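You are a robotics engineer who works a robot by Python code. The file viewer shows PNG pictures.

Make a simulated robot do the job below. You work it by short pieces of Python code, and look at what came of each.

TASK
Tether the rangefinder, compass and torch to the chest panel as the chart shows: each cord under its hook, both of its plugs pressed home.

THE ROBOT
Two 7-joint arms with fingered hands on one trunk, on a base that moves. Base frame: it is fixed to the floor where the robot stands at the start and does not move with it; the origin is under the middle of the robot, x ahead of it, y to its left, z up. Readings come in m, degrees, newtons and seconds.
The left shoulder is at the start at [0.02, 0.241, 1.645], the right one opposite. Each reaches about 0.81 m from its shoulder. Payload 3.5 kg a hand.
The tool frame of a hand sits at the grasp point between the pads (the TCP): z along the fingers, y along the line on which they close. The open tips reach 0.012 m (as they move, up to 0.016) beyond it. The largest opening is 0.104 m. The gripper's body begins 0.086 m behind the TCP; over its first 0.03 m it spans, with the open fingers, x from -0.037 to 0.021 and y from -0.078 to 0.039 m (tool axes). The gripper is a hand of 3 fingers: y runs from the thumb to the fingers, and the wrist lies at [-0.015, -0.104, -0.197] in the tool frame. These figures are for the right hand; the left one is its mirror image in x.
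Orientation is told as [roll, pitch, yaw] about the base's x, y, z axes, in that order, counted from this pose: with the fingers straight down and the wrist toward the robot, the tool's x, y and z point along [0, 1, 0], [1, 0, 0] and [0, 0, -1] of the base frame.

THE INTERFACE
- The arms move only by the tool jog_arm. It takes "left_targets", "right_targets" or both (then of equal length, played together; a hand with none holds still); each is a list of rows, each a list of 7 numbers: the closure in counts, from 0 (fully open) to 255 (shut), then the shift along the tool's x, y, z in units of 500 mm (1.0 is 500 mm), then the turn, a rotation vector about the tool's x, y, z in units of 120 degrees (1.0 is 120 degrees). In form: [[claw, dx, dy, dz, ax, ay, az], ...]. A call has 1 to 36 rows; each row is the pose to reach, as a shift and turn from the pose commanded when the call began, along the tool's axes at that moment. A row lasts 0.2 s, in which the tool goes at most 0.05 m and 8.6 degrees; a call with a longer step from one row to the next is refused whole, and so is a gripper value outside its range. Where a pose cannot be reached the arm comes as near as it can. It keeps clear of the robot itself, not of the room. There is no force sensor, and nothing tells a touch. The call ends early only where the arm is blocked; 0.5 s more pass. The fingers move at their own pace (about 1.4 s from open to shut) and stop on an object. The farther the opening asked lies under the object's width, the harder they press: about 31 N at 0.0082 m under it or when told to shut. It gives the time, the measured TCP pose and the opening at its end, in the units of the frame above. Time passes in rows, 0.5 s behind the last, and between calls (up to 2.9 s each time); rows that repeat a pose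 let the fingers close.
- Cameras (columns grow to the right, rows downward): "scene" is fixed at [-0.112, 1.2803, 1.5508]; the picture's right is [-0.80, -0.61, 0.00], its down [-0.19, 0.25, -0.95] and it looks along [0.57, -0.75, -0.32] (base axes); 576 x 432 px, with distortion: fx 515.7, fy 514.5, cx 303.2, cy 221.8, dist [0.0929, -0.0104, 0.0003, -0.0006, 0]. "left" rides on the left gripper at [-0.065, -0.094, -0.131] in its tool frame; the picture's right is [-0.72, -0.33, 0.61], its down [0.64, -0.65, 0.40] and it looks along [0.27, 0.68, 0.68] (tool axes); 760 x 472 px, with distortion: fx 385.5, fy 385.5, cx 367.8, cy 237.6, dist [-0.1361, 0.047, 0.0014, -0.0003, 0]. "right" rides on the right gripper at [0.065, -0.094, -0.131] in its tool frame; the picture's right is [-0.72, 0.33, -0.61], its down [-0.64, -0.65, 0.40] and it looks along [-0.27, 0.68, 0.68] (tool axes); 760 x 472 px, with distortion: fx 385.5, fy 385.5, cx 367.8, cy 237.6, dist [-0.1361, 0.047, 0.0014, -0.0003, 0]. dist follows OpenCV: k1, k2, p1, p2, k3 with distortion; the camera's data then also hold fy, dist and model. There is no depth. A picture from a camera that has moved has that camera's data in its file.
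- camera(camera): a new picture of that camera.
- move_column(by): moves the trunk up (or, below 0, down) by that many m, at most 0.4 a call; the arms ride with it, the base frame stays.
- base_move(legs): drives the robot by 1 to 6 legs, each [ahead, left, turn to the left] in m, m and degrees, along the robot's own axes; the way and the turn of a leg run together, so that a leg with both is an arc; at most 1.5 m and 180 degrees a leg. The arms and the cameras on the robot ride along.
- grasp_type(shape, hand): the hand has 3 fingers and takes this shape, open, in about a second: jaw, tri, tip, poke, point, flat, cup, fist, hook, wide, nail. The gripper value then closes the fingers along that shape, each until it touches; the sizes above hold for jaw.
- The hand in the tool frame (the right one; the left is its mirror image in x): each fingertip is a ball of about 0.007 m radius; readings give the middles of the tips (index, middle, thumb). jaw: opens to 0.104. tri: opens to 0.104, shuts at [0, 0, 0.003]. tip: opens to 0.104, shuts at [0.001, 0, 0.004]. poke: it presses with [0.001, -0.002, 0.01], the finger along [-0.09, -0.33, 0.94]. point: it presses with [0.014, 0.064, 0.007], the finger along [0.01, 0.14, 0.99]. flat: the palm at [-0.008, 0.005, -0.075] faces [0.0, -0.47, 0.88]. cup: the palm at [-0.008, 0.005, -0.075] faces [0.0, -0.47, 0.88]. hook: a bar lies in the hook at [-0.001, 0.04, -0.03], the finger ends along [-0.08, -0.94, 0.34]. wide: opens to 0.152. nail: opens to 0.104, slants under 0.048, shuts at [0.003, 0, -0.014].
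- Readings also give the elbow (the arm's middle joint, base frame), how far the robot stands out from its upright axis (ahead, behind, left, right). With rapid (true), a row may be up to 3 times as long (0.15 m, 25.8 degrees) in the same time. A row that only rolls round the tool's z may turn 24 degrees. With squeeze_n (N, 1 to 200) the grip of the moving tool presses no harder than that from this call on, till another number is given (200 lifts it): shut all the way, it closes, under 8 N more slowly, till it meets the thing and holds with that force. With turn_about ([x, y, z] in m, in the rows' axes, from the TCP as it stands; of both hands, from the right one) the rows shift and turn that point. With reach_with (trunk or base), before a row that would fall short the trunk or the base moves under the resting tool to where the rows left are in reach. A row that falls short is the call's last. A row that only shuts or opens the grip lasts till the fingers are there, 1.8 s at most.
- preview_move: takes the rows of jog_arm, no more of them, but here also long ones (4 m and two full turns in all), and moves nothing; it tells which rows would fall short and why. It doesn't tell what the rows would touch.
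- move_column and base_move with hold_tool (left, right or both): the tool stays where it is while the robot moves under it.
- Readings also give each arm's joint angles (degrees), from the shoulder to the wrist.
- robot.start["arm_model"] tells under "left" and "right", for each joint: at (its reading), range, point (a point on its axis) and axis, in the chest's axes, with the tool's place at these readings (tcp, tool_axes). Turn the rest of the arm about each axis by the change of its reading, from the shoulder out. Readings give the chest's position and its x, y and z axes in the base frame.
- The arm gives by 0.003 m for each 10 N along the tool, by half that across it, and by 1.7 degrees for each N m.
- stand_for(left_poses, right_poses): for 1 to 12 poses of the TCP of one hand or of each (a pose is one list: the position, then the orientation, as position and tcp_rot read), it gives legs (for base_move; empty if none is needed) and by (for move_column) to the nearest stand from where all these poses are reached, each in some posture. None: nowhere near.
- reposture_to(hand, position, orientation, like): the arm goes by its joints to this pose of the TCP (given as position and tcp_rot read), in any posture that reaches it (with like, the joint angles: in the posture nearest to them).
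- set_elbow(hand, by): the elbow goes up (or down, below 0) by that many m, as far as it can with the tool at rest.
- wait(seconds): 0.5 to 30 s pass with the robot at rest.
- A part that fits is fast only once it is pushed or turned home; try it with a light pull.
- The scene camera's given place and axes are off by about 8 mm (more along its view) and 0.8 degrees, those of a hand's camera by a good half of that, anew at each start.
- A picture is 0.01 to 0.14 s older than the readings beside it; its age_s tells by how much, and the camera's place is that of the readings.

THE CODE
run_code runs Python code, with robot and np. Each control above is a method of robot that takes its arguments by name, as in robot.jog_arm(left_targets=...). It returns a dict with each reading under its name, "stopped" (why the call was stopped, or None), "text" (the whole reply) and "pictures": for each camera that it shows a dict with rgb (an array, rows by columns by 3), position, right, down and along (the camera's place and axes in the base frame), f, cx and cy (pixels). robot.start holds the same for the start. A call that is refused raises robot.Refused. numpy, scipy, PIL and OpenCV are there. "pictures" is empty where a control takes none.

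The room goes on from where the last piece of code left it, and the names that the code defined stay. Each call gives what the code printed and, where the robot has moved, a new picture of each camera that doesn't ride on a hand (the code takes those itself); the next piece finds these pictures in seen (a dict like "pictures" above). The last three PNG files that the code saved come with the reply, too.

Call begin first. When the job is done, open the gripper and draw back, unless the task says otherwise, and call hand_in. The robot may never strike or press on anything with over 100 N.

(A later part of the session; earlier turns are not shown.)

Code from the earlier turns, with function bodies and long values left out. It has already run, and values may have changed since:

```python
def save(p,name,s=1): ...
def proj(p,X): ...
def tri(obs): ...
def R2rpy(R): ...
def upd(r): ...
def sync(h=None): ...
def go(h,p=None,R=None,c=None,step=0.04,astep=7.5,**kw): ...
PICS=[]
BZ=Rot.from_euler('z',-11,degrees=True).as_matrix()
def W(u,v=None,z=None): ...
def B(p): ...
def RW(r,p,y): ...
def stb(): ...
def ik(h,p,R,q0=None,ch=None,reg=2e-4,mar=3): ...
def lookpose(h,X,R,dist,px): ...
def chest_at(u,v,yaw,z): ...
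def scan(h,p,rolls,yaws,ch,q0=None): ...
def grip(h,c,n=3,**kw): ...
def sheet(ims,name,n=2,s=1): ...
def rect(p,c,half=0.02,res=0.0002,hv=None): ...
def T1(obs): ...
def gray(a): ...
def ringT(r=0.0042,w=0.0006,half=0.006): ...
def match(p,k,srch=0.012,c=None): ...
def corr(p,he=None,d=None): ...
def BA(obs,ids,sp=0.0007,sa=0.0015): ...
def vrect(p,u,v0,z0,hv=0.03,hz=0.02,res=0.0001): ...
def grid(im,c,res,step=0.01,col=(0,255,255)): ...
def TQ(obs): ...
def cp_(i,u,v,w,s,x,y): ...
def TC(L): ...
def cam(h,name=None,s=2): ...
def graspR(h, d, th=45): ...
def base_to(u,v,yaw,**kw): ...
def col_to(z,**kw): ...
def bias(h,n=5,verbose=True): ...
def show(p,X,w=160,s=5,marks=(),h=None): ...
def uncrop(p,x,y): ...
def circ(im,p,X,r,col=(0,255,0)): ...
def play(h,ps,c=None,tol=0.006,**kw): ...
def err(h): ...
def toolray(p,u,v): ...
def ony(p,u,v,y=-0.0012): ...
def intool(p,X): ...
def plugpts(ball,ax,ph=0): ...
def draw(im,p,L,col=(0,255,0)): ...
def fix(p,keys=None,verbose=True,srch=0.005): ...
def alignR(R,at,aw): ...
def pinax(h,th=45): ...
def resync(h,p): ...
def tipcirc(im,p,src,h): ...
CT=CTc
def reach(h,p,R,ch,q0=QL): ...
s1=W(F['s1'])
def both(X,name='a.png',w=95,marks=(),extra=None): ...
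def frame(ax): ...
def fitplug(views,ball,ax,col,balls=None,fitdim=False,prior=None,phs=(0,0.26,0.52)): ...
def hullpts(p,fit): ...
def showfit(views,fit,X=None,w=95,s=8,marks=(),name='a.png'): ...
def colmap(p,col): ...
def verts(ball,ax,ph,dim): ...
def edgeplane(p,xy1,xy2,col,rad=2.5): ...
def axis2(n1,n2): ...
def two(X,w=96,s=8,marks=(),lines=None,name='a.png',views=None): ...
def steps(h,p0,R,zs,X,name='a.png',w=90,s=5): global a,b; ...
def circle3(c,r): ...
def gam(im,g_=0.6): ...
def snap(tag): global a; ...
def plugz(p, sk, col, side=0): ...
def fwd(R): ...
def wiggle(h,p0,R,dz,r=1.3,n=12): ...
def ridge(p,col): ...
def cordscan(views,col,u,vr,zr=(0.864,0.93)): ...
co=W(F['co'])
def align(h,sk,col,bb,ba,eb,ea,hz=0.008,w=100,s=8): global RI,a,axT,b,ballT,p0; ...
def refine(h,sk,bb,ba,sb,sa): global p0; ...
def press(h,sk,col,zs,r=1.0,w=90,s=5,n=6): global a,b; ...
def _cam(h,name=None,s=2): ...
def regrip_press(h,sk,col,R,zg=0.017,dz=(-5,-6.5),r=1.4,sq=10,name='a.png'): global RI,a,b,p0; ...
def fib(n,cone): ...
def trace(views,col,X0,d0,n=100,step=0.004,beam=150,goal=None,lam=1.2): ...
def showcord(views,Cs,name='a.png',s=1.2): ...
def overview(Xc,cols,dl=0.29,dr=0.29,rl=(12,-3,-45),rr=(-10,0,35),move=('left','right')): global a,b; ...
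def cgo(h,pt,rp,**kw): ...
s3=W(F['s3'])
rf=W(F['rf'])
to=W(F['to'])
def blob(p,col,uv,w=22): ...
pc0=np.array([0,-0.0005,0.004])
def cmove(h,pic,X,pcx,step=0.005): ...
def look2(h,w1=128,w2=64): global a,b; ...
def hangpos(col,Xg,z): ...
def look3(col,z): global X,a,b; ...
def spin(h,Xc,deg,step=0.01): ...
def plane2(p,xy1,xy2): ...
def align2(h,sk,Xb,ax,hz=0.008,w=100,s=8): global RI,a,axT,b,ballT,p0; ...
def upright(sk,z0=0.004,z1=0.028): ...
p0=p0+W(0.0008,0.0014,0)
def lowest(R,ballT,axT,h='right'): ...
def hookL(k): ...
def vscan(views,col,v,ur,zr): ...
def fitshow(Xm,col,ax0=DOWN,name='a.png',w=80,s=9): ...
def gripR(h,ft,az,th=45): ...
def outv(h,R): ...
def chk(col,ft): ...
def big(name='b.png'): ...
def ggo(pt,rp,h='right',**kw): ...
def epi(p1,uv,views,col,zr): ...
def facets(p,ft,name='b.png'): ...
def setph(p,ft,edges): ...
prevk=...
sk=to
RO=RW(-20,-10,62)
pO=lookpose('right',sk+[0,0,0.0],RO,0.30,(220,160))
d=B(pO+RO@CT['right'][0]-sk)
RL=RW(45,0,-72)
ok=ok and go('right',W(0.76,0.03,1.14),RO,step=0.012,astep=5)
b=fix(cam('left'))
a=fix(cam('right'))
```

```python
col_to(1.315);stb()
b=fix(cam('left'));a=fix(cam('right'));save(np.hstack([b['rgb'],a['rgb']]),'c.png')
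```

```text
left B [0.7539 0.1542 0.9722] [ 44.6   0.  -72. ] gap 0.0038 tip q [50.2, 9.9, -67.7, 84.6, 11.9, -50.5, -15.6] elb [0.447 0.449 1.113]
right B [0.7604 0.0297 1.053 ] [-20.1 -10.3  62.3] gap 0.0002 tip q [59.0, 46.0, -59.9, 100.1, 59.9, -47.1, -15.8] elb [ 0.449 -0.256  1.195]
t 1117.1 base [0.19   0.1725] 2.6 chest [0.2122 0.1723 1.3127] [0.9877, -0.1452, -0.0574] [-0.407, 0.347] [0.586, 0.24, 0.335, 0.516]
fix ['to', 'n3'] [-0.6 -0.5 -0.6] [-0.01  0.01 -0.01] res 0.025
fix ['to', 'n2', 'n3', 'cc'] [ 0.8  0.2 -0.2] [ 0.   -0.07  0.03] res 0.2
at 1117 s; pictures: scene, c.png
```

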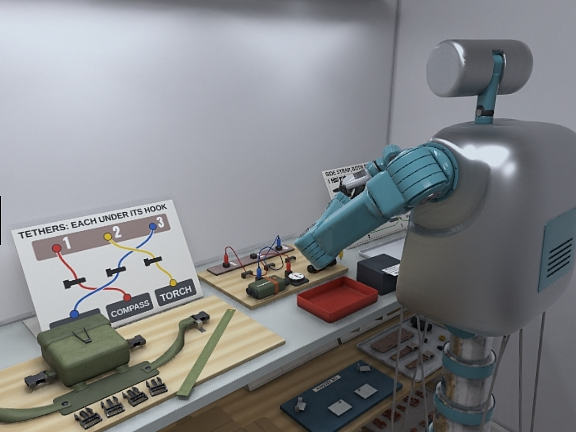

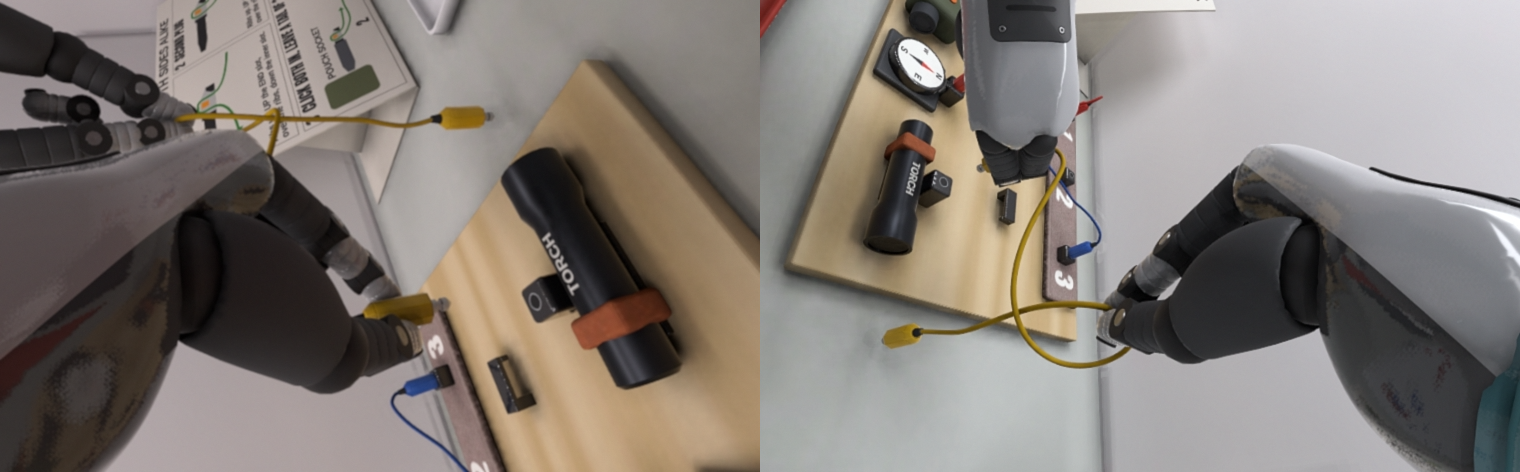

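```python
Xs,e=tri([(b,491,117),(a,884+0-760,345)]);print('short ball',B(Xs),e,B(Xs-a['tcp'][0]))
resync('left',b)
go('left',sk+[0,0,0.045]-RL@pc0,RL,step=0.008)
for rp in [(-25,-18,62),(-28,-18,62),(-22,-22,66)]:
    RO=RW(*rp);p=W(0.75,0.01,1.022);c=p+RO@CT['right'][0];d=B(c-sk)
    q=dict(a);q['position']=c;M=RO@CT['right'][1];q['right'],q['down'],q['along']=M[:,0],M[:,1],M[:,2]
    print(rp,np.degrees(np.arctan2(d[1],d[0])),np.degrees(np.arctan2(d[2],np.hypot(d[0],d[1]))),np.linalg.norm(d),proj(q,sk))
```

```text
short ball [0.759  0.0427 0.8599] [0.0008 0.0008] [-0.0022  0.0128 -0.1929]
(-25, -18, 62) -128.8691825010595 34.62136005525317 0.3168371697483611 [[188.5824 157.9412]]
(-28, -18, 62) -129.92425702071014 33.843969317682955 0.3127651331676855 [[184.7501 147.3894]]
(-22, -22, 66) -125.52776646605845 33.12785931430421 0.3243013005601259 [[189.1271 186.3371]]
at 1119 s; pictures: scene
```

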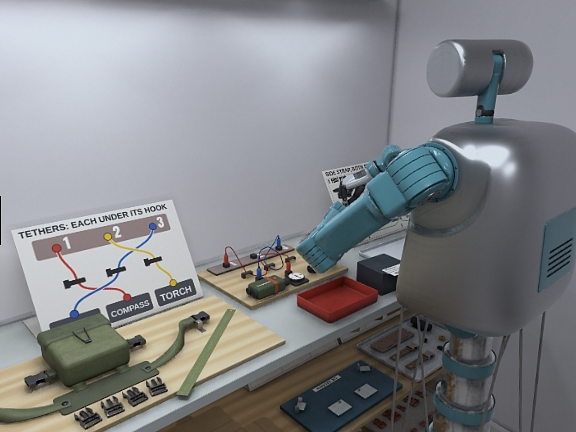

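```python
def vcam(h,p,R):
    q=dict(a if h=='right' else b);q['position']=p+R@CT[h][0];M=R@CT[h][1];q['right'],q['down'],q['along']=M[:,0],M[:,1],M[:,2];return q
p=W(0.76,0.035,1.052);res=[]
for r_ in (-20,-30,-40):
  for p_ in (-25,-35,-45):
    for y_ in (55,65,75):
        R=RW(r_,p_,y_);q=vcam('right',p,R);d=B(q['position']-sk);uv=proj(q,sk)[0];qq,e,ea,pts=ik('right',p,R)
        el=np.degrees(np.arctan2(d[2],np.hypot(d[0],d[1])))
        if el<34 and 50<uv[0]<320 and 60<uv[1]<400: print((r_,p_,y_),round(np.degrees(np.arctan2(d[1],d[0]))),round(el),round(np.linalg.norm(d),2),uv.round(0),qq.round(0),round(e,3),round(ea),B(pts[3]).round(2))
```

```text
(-20, -45, 65) -126 32 0.3 [ 66. 304.] [ 23.  35. -22.  95.  97. -30. -70.] 0.0 0 [ 0.36 -0.23  1.08]
(-20, -45, 75) -120 30 0.31 [ 95. 319.] [ 27.  30. -16.  86. 105. -48. -83.] 0.0 0 [ 0.38 -0.21  1.08]
(-30, -35, 65) -130 34 0.3 [ 73. 229.] [ 35.  49. -46. 105.  47. -16. -16.] 0.0 0 [ 0.38 -0.27  1.14]
(-30, -35, 75) -124 32 0.31 [ 99. 247.] [ 32.  44. -35.  97.  93. -26. -67.] 0.0 0 [ 0.38 -0.26  1.12]
(-30, -45, 75) -124 29 0.3 [ 59. 284.] [ 21.  30. -15.  93. 100. -37. -84.] 0.0 0 [ 0.36 -0.21  1.07]
(-40, -25, 75) -128 33 0.3 [116. 176.] [ 43.  51. -55. 106.  46. -19. -22.] 0.0 0 [ 0.4  -0.28  1.16]
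(-40, -35, 75) -128 30 0.29 [ 70. 206.] [ 39.  52. -55. 103.  50.  -6. -24.] 0.0 0 [ 0.39 -0.28  1.16]
at 1119 s; pictures: none, as the robot has not moved
```

```python
RO=RW(-28,-27,70);pO=W(0.76,0.03,1.052)
go('right',pO,RO,step=0.01,astep=4);upd(robot.wait(seconds=0.5))
b=fix(cam('left'));a=fix(cam('right'));save(np.hstack([b['rgb'],a['rgb']]),'c.png')
two(sk+[0,0,0.028],w=128,s=6,marks=[sk]);stb()
```

```text
nofix ['to']
fix ['to', 'cc', 'btn'] [ 0.5  0.6 -0. ] [-0.08 -0.02 -0.01] res 0.175
left B [0.7562 0.1643 0.9462] [ 45.   -0.1 -71.9] gap 0.0038 tip q [48.0, 10.6, -68.1, 81.7, 9.7, -46.1, -15.2] elb [0.436 0.45  1.105]
right B [0.7614 0.0304 1.0508] [-28.  -26.7  69.7] gap 0.0002 tip q [49.3, 52.3, -58.9, 101.5, 67.9, -20.5, -30.6] elb [ 0.411 -0.284  1.182]
t 1121.5 base [0.19   0.1725] 2.6 chest [0.2127 0.1723 1.3126] [0.9877, -0.1452, -0.0578] [-0.407, 0.347] [0.582, 0.24, 0.34, 0.539]
at 1122 s; pictures: scene, c.png, a.png
```

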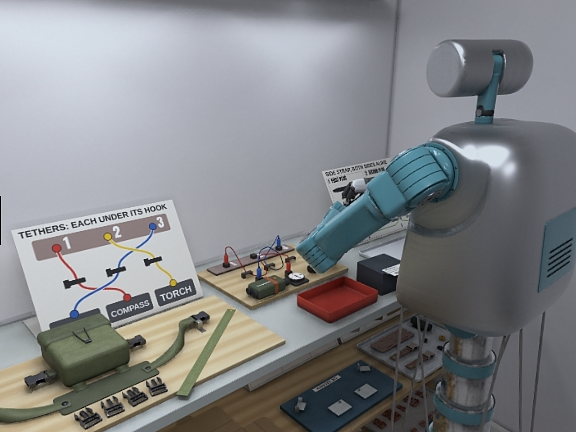

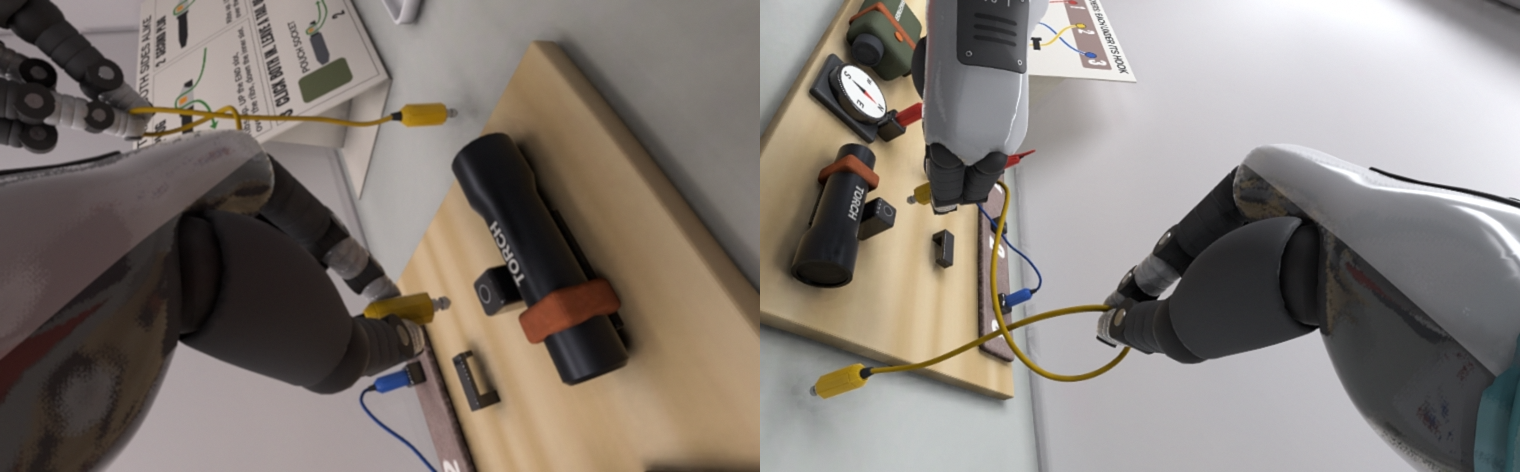

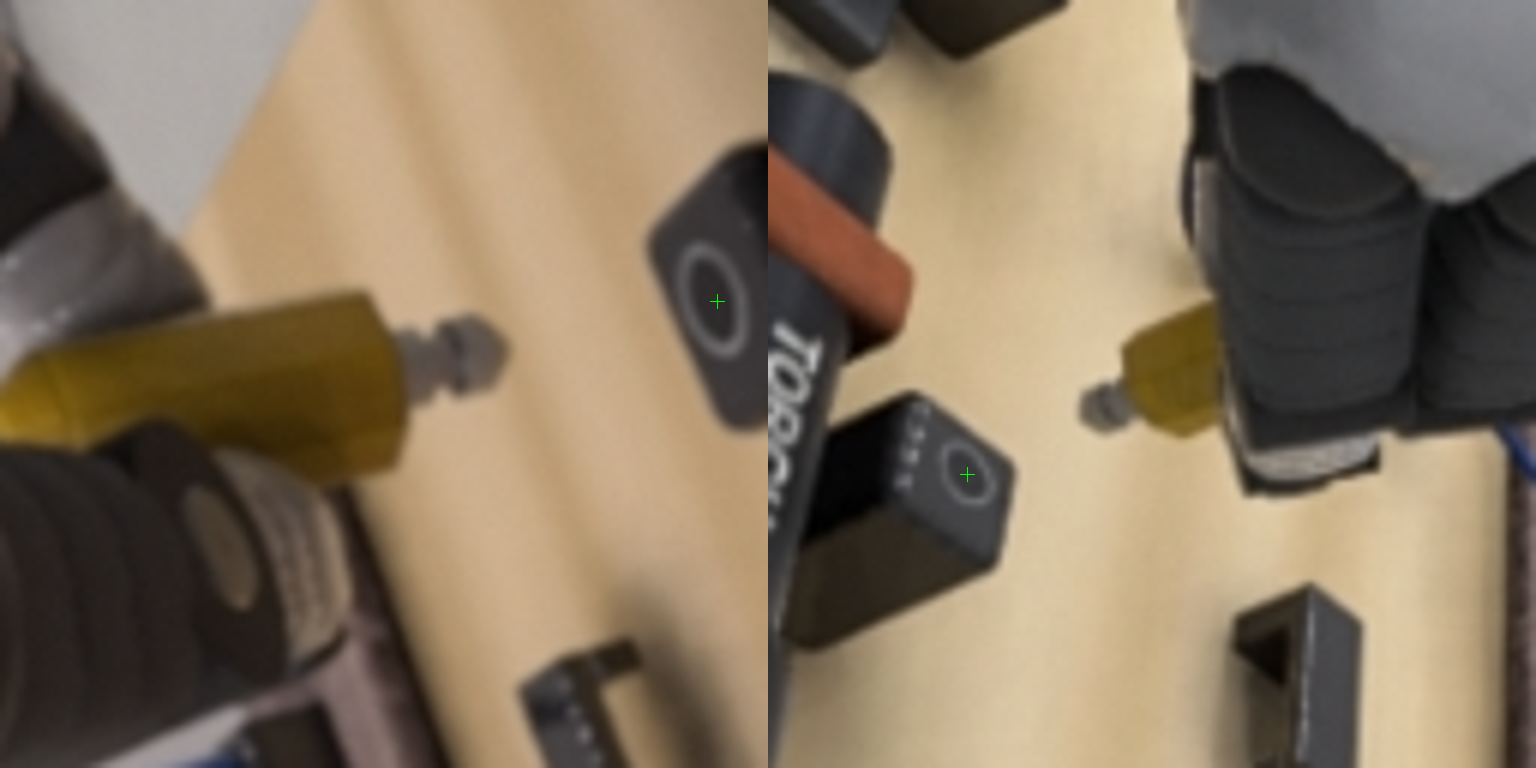

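```python
RL=RW(45,0,-60)
go('left',sk+[0,0,0.045]-RL@pc0,RL,step=0.008,astep=3);upd(robot.wait(seconds=0.5))
b=fix(cam('left'));a=fix(cam('right'))
two(sk+[0,0,0.024],w=96,s=8,marks=[sk])
```

```text
fix ['to', 'n2'] [ 0.3 -1.7  0.9] [-0.   -0.02  0.  ] res 0.05
fix ['to', 'cc', 'btn'] [ 0.6  0.8 -0.1] [-0.07 -0.03 -0.01] res 0.25
at 1124 s; pictures: scene, a.png
```

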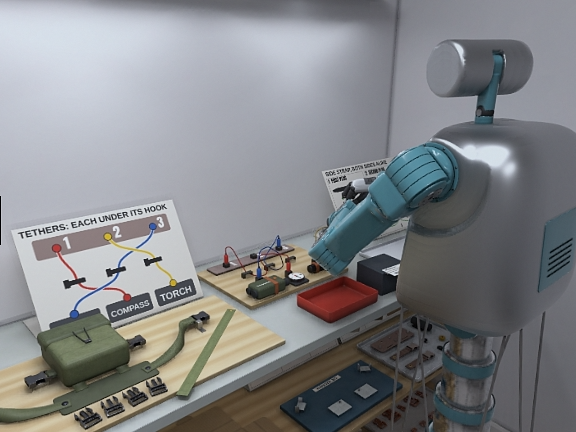

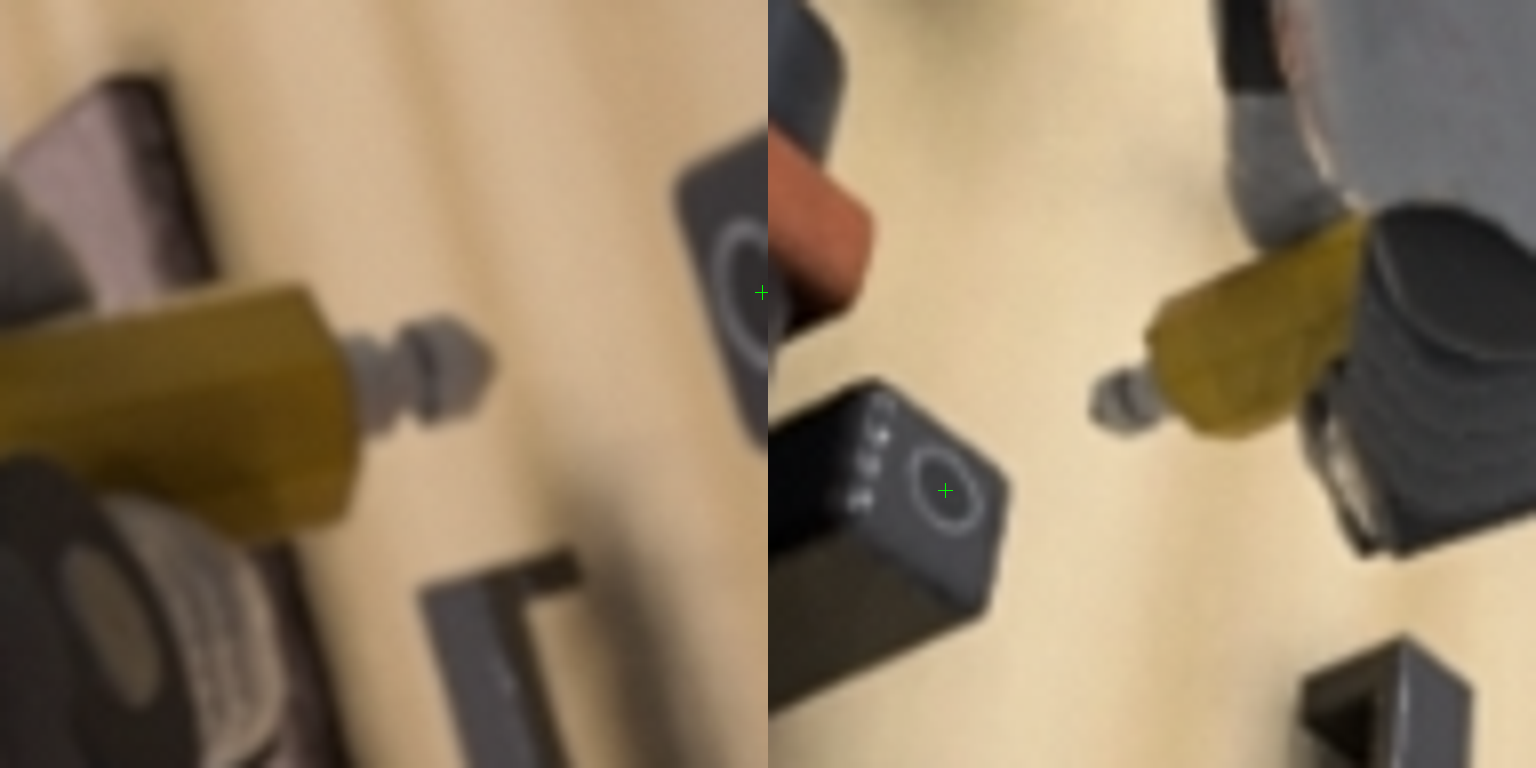

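```python
Xb,e=tri([uncrop(b,440,370),uncrop(a,1125-768,402)]);print(B(Xb-sk)*1000,e)
n1=edgeplane(b,(20,331),(290,288),'yellow');n2=edgeplane(a,(1175-768,297),(1345-768,217),'yellow')
ax=axis2(n1,n2);print(B(ax),b['tcp'][1].T@ax)
print(B(axis2(plane2(b,(20,331),(290,288)),plane2(a,(1175-768,297),(1345-768,217)))))
align2('left',sk,Xb,ax)
```

```text
[-0.3716 -0.1915 20.8315] [0.0001 0.0001]
[ 0.0695  0.0318 -0.9971] [-0.6542  0.0053  0.7563]
[ 0.041   0.0599 -0.9974]
off [-0.3716 -0.1915 20.8315] axis [ 0.0695  0.0318 -0.9971] [-0.0196 -0.002   0.0211] [-0.6542  0.0053  0.7563]
cam at seat [0.6096 0.172  0.9749] [ 40.8593   0.3021 -60.0051]
fix ['to', 'n2'] [ 0.9 -1.5  0.4] [-0.03  0.07 -0.  ] res 0.15
fix ['to', 'cc', 'btn'] [ 0.6  0.8 -0.1] [-0.07 -0.03 -0.01] res 0.25
at 1129 s; pictures: scene, a.png
```

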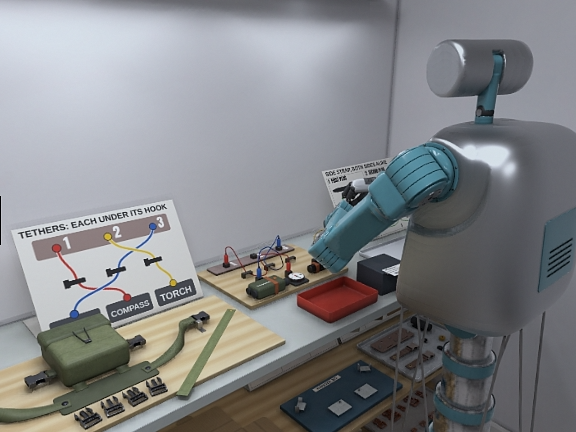

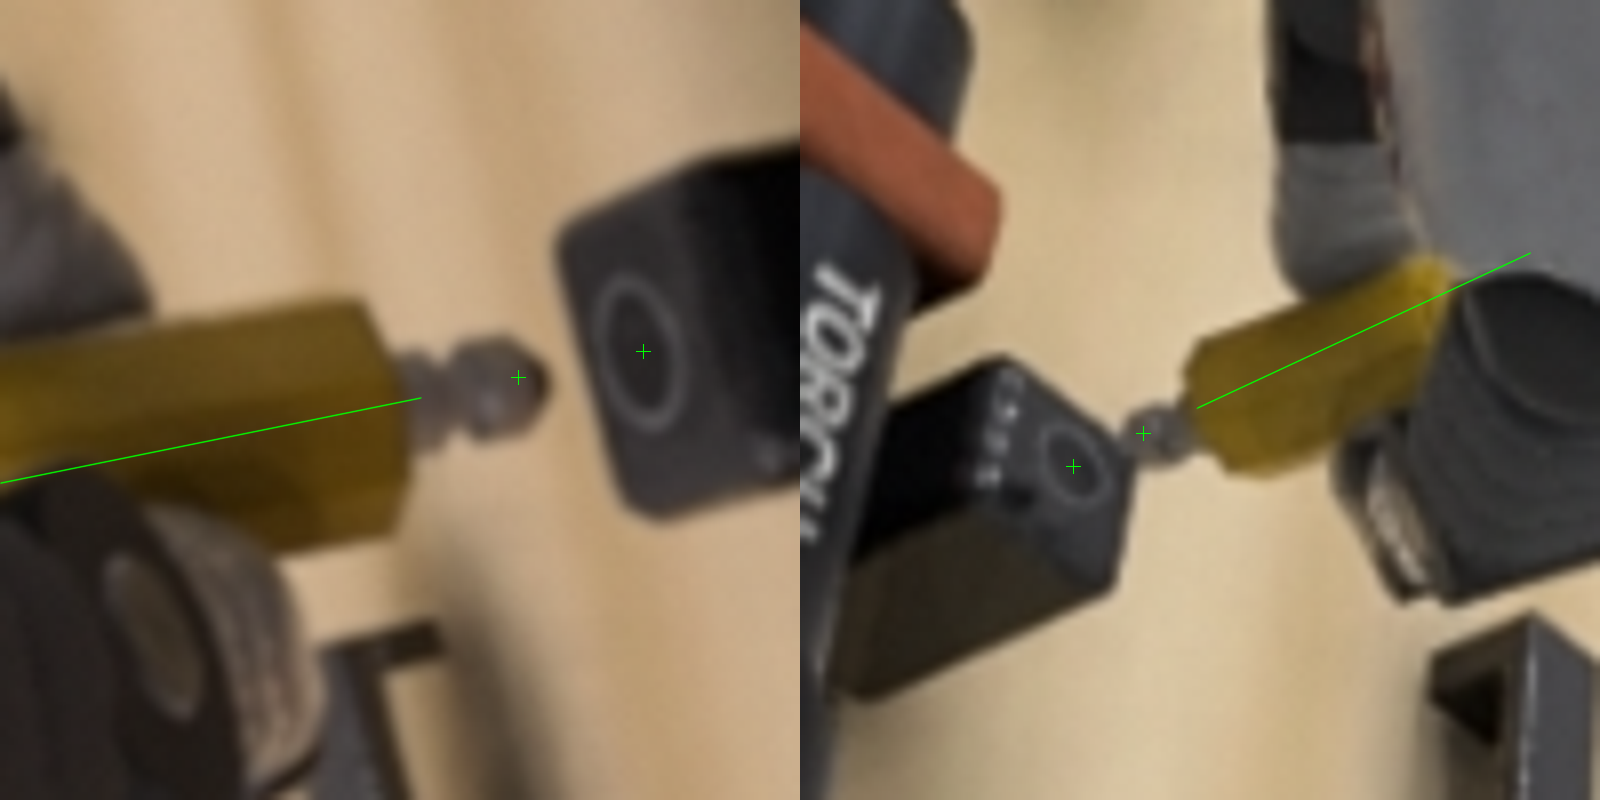

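```python
print(B(axis2(edgeplane(b,(20,341),(335,297),'yellow'),edgeplane(a,(1210-800,340),(1400-800,263),'yellow'))))
refine('left',sk,(494,388),(1157-800,436),(640,352),(1072-800,466))
go('left',p0+[0,0,0.005],RI,step=0.002);grip('left',255,3,squeeze_n=10)
b=fix(cam('left'));a=fix(cam('right'))
two(sk+[0,0,0.012],w=100,s=8,marks=[sk,sk+[0,0,0.005]],lines=[np.array([sk+[0,0,0.011],sk+[0,0,0.05]])])
```

```text
[-0.0278  0.0315 -0.9991]
[1.123  0.1743 8.7034] [0.0002 0.0002] [0.0001 0.0001]
left gap 0.0046 [[-0.0007, 0.0109, 0.0054], [0.0079, -0.001, -0.0597], [-0.0011, -0.0105, 0.0034]]
nofix []
fix ['cc', 'btn'] [ 0.5 -0.1 -0.1] [-0.03 -0.02 -0.01] res 0.125
at 1134 s; pictures: scene, a.png
```

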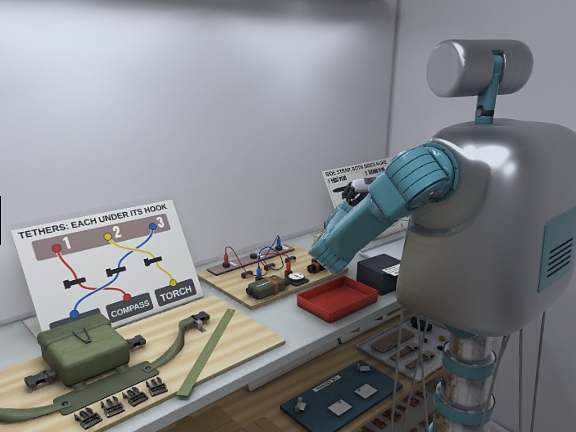

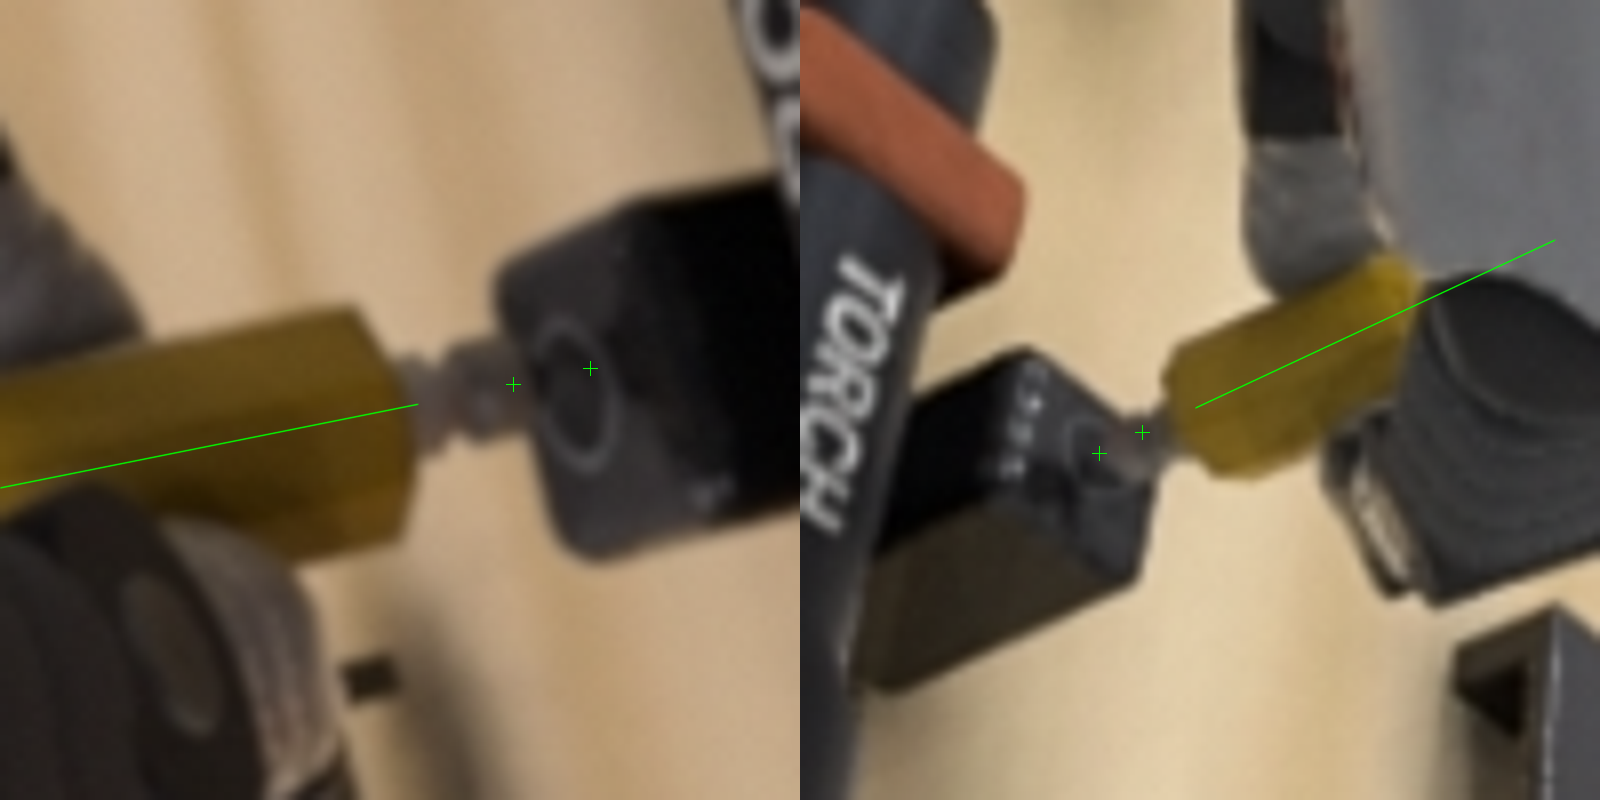

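```python
refine('left',sk,(492,391),(1137-800,440),(574,392),(1097-800,452))
go('left',p0+[0,0,0.004],RI,step=0.002);upd(robot.wait(seconds=0.5))
b=fix(cam('left'));a=fix(cam('right'))
two(sk+[0,0,0.012],w=100,s=8,marks=[sk,sk+[0,0,0.004]],lines=[np.array([sk+[0,0,0.011],sk+[0,0,0.05]])],name='b.png')
```

```text
[-0.049  -1.0074  4.9442] [0.0009 0.0009] [0.0008 0.0008]
nofix ['n2']
fix ['cc', 'btn'] [ 0.5 -0.1 -0.1] [-0.02 -0.02 -0.01] res 0.1
at 1137 s; pictures: scene, b.png
```

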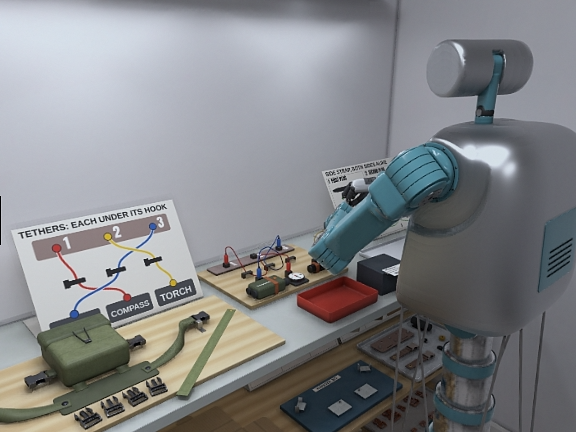

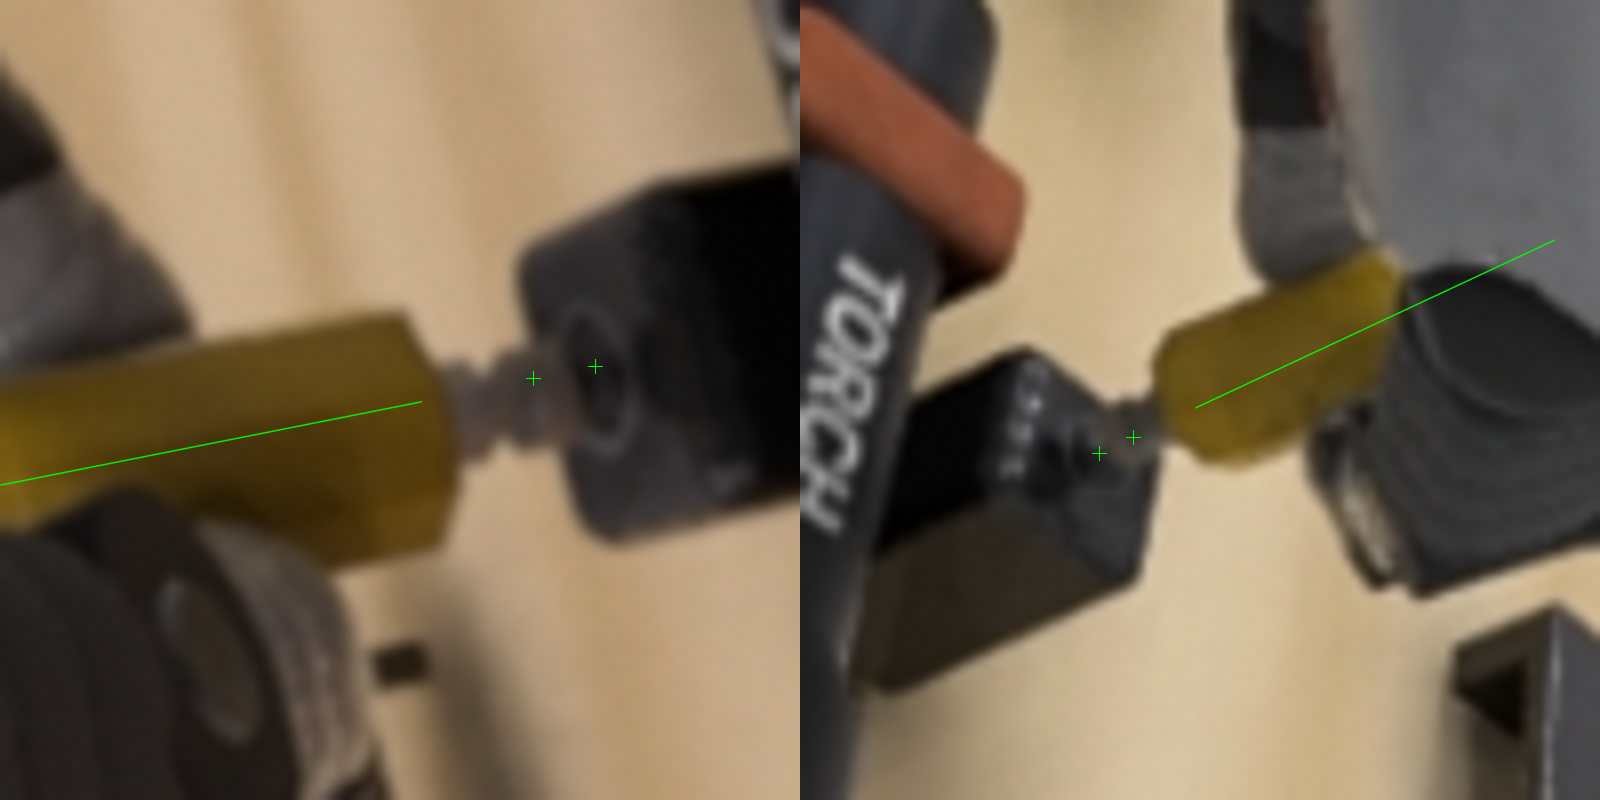

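```python
p0=p0+W(0.0001,-0.0004,0)
press('left',sk,'yellow',[-2,-6,-9])
```

```text
-2 [-1.4  1.9 -1.9] 0.0057 gapL 9.0 gapR 7.7
-6 [-0.8  1.3 -1.2] 0.0051 gapL 5.8 gapR 5.0
-9 [-0.2  2.3  1.3] 0.0045 gapL 4.3 gapR 4.6
at 1146 s; pictures: scene, a.png
```

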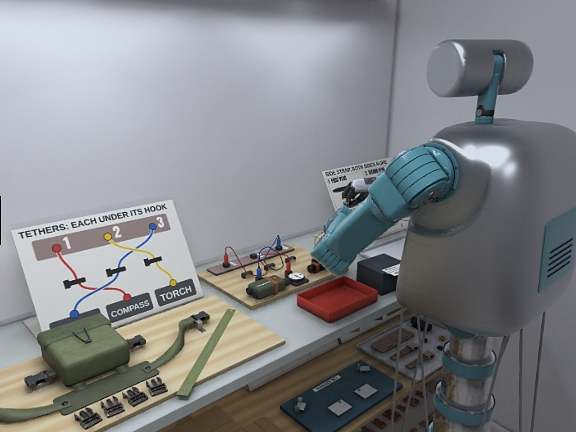

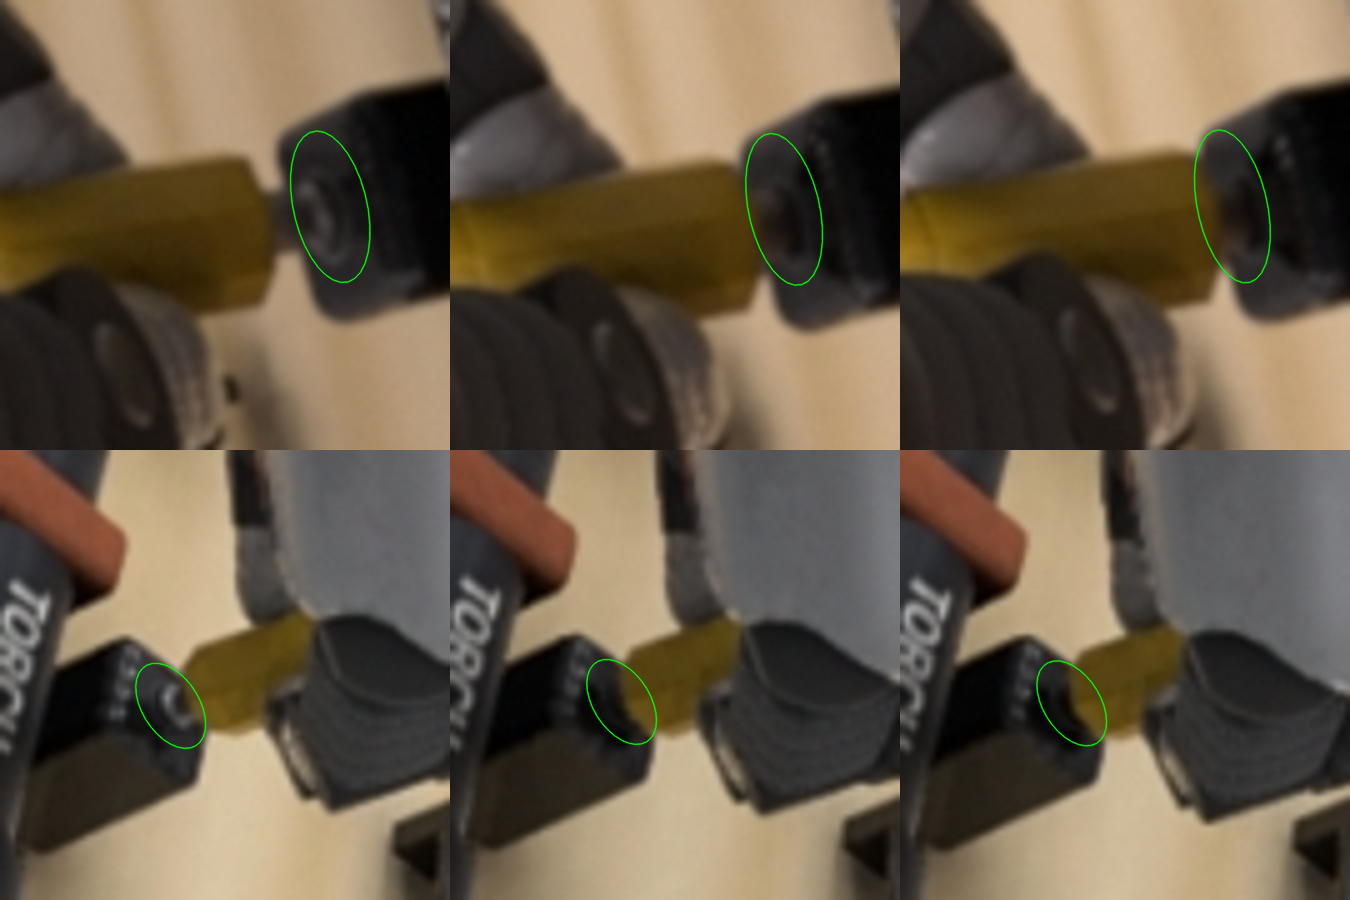

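```python
two(sk+[0,0,0.014],w=100,s=8,lines=upright(sk))
print(B(axis2(edgeplane(b,(150,325),(520,280),'yellow') if False else plane2(b,(0,0),(1,1)),plane2(a,(0,0),(1,1)))) if False else '')
```

```text
at 1146 s; pictures: a.png
```

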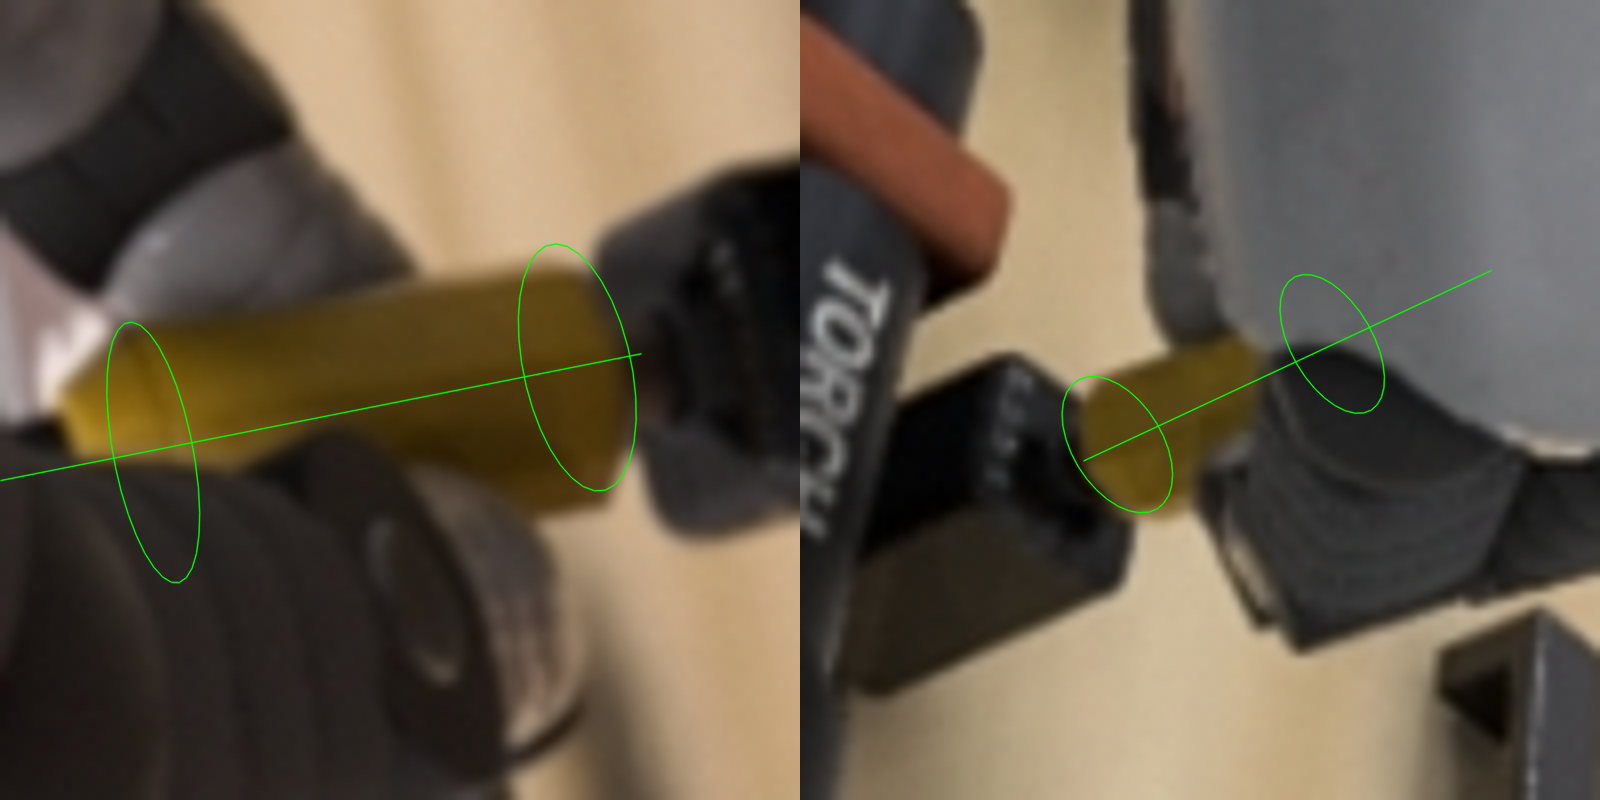

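```python
ax=axis2(edgeplane(b,(330,303),(545,270),'yellow'),edgeplane(a,(1100-800,383),(1190-800,350),'yellow'));print(B(ax))
p0=p0+W(-0.0014,0.0004,0)
press('left',sk,'yellow',[-9,-10.5],r=1.2,n=12)
two(sk+[0,0,0.014],w=100,s=8,lines=upright(sk),name='b.png')
```

```text
[-0.0851  0.0197 -0.9962]
-9 [0.2 2.8 1.1] 0.0025 gapL 5.5 gapR 4.0
-10.5 [-1.6  1.1  1.8] 0.0029 gapL 4.1 gapR 4.0
at 1152 s; pictures: scene, a.png, b.png
```

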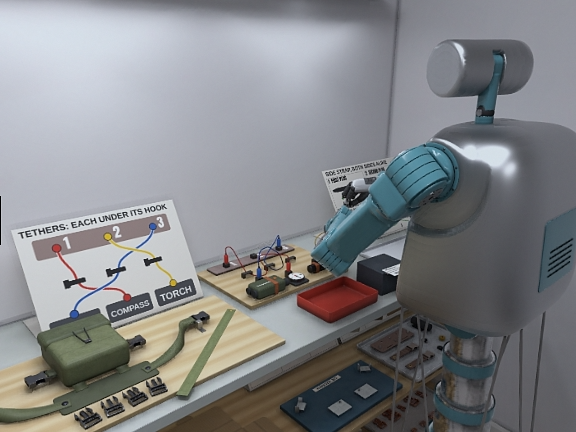

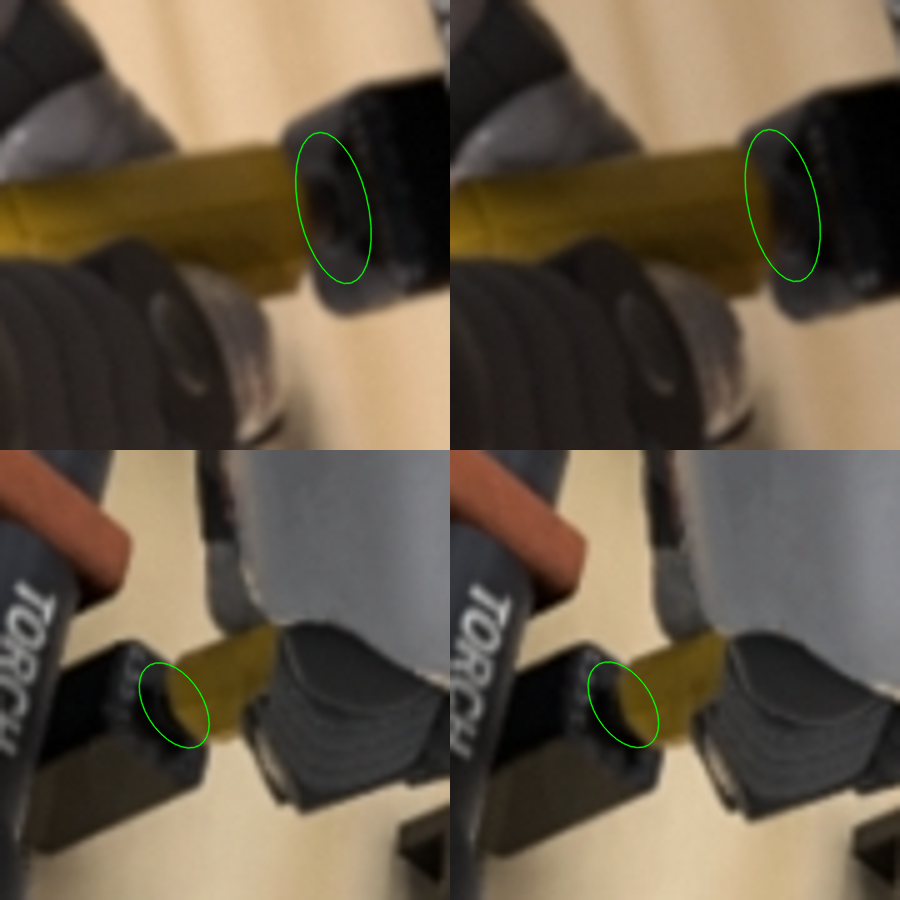

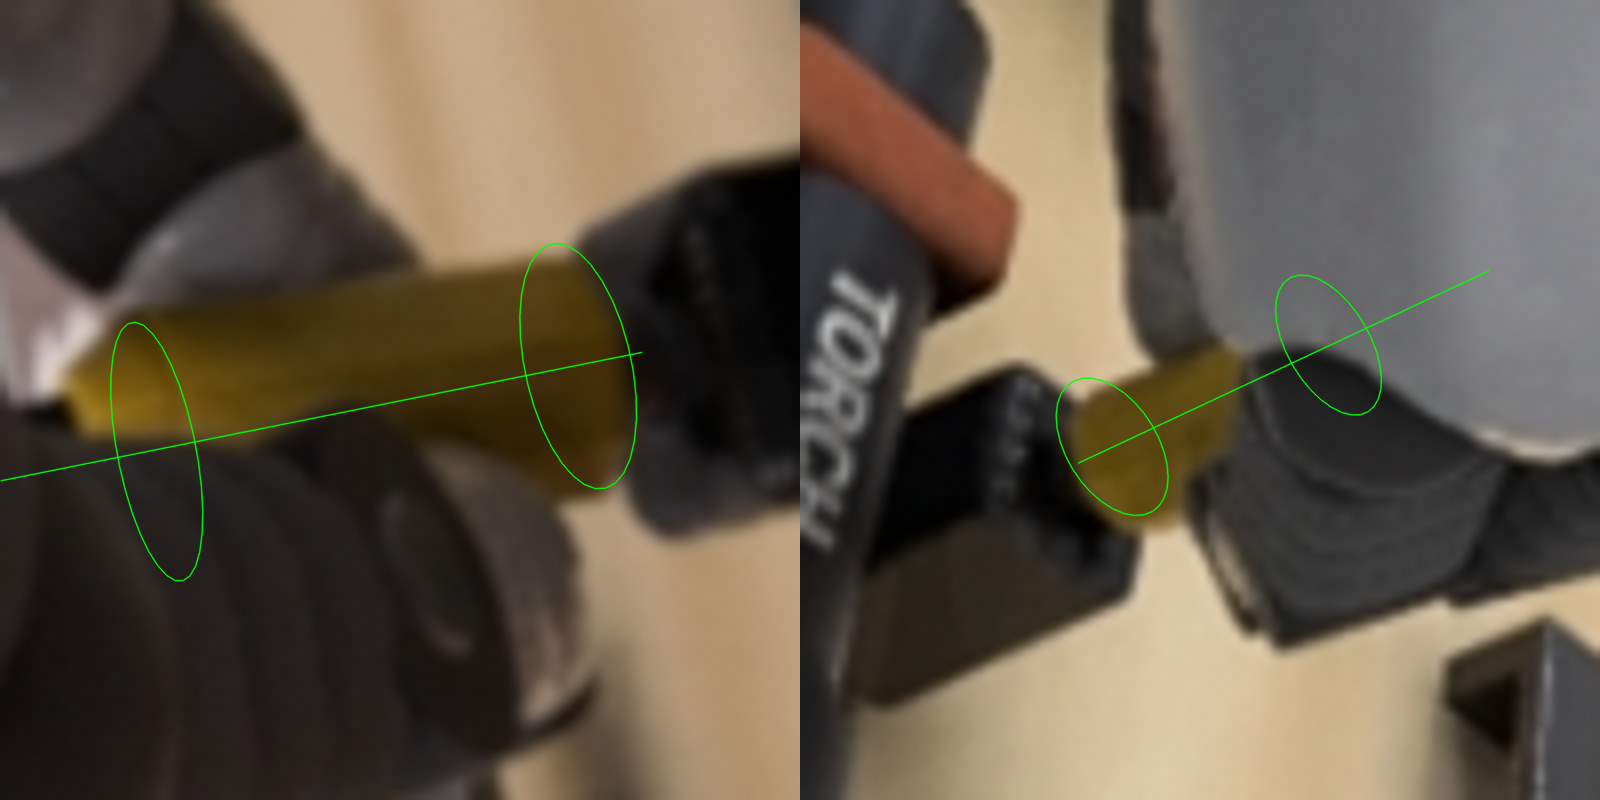

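```python
p0=p0+W(-0.0004,0.0011,0)
press('left',sk,'yellow',[-12,-13.5],r=1.4,n=12)
two(sk+[0,0,0.014],w=100,s=8,lines=upright(sk),name='b.png')
```

```text
-12 [-1.8 -0.1  2.2] 0.0028 gapL 3.2 gapR 1.4
-13.5 [-1.1 -0.4  2. ] 0.0038 gapL 1.1 gapR 0.1
at 1158 s; pictures: scene, a.png, b.png
```

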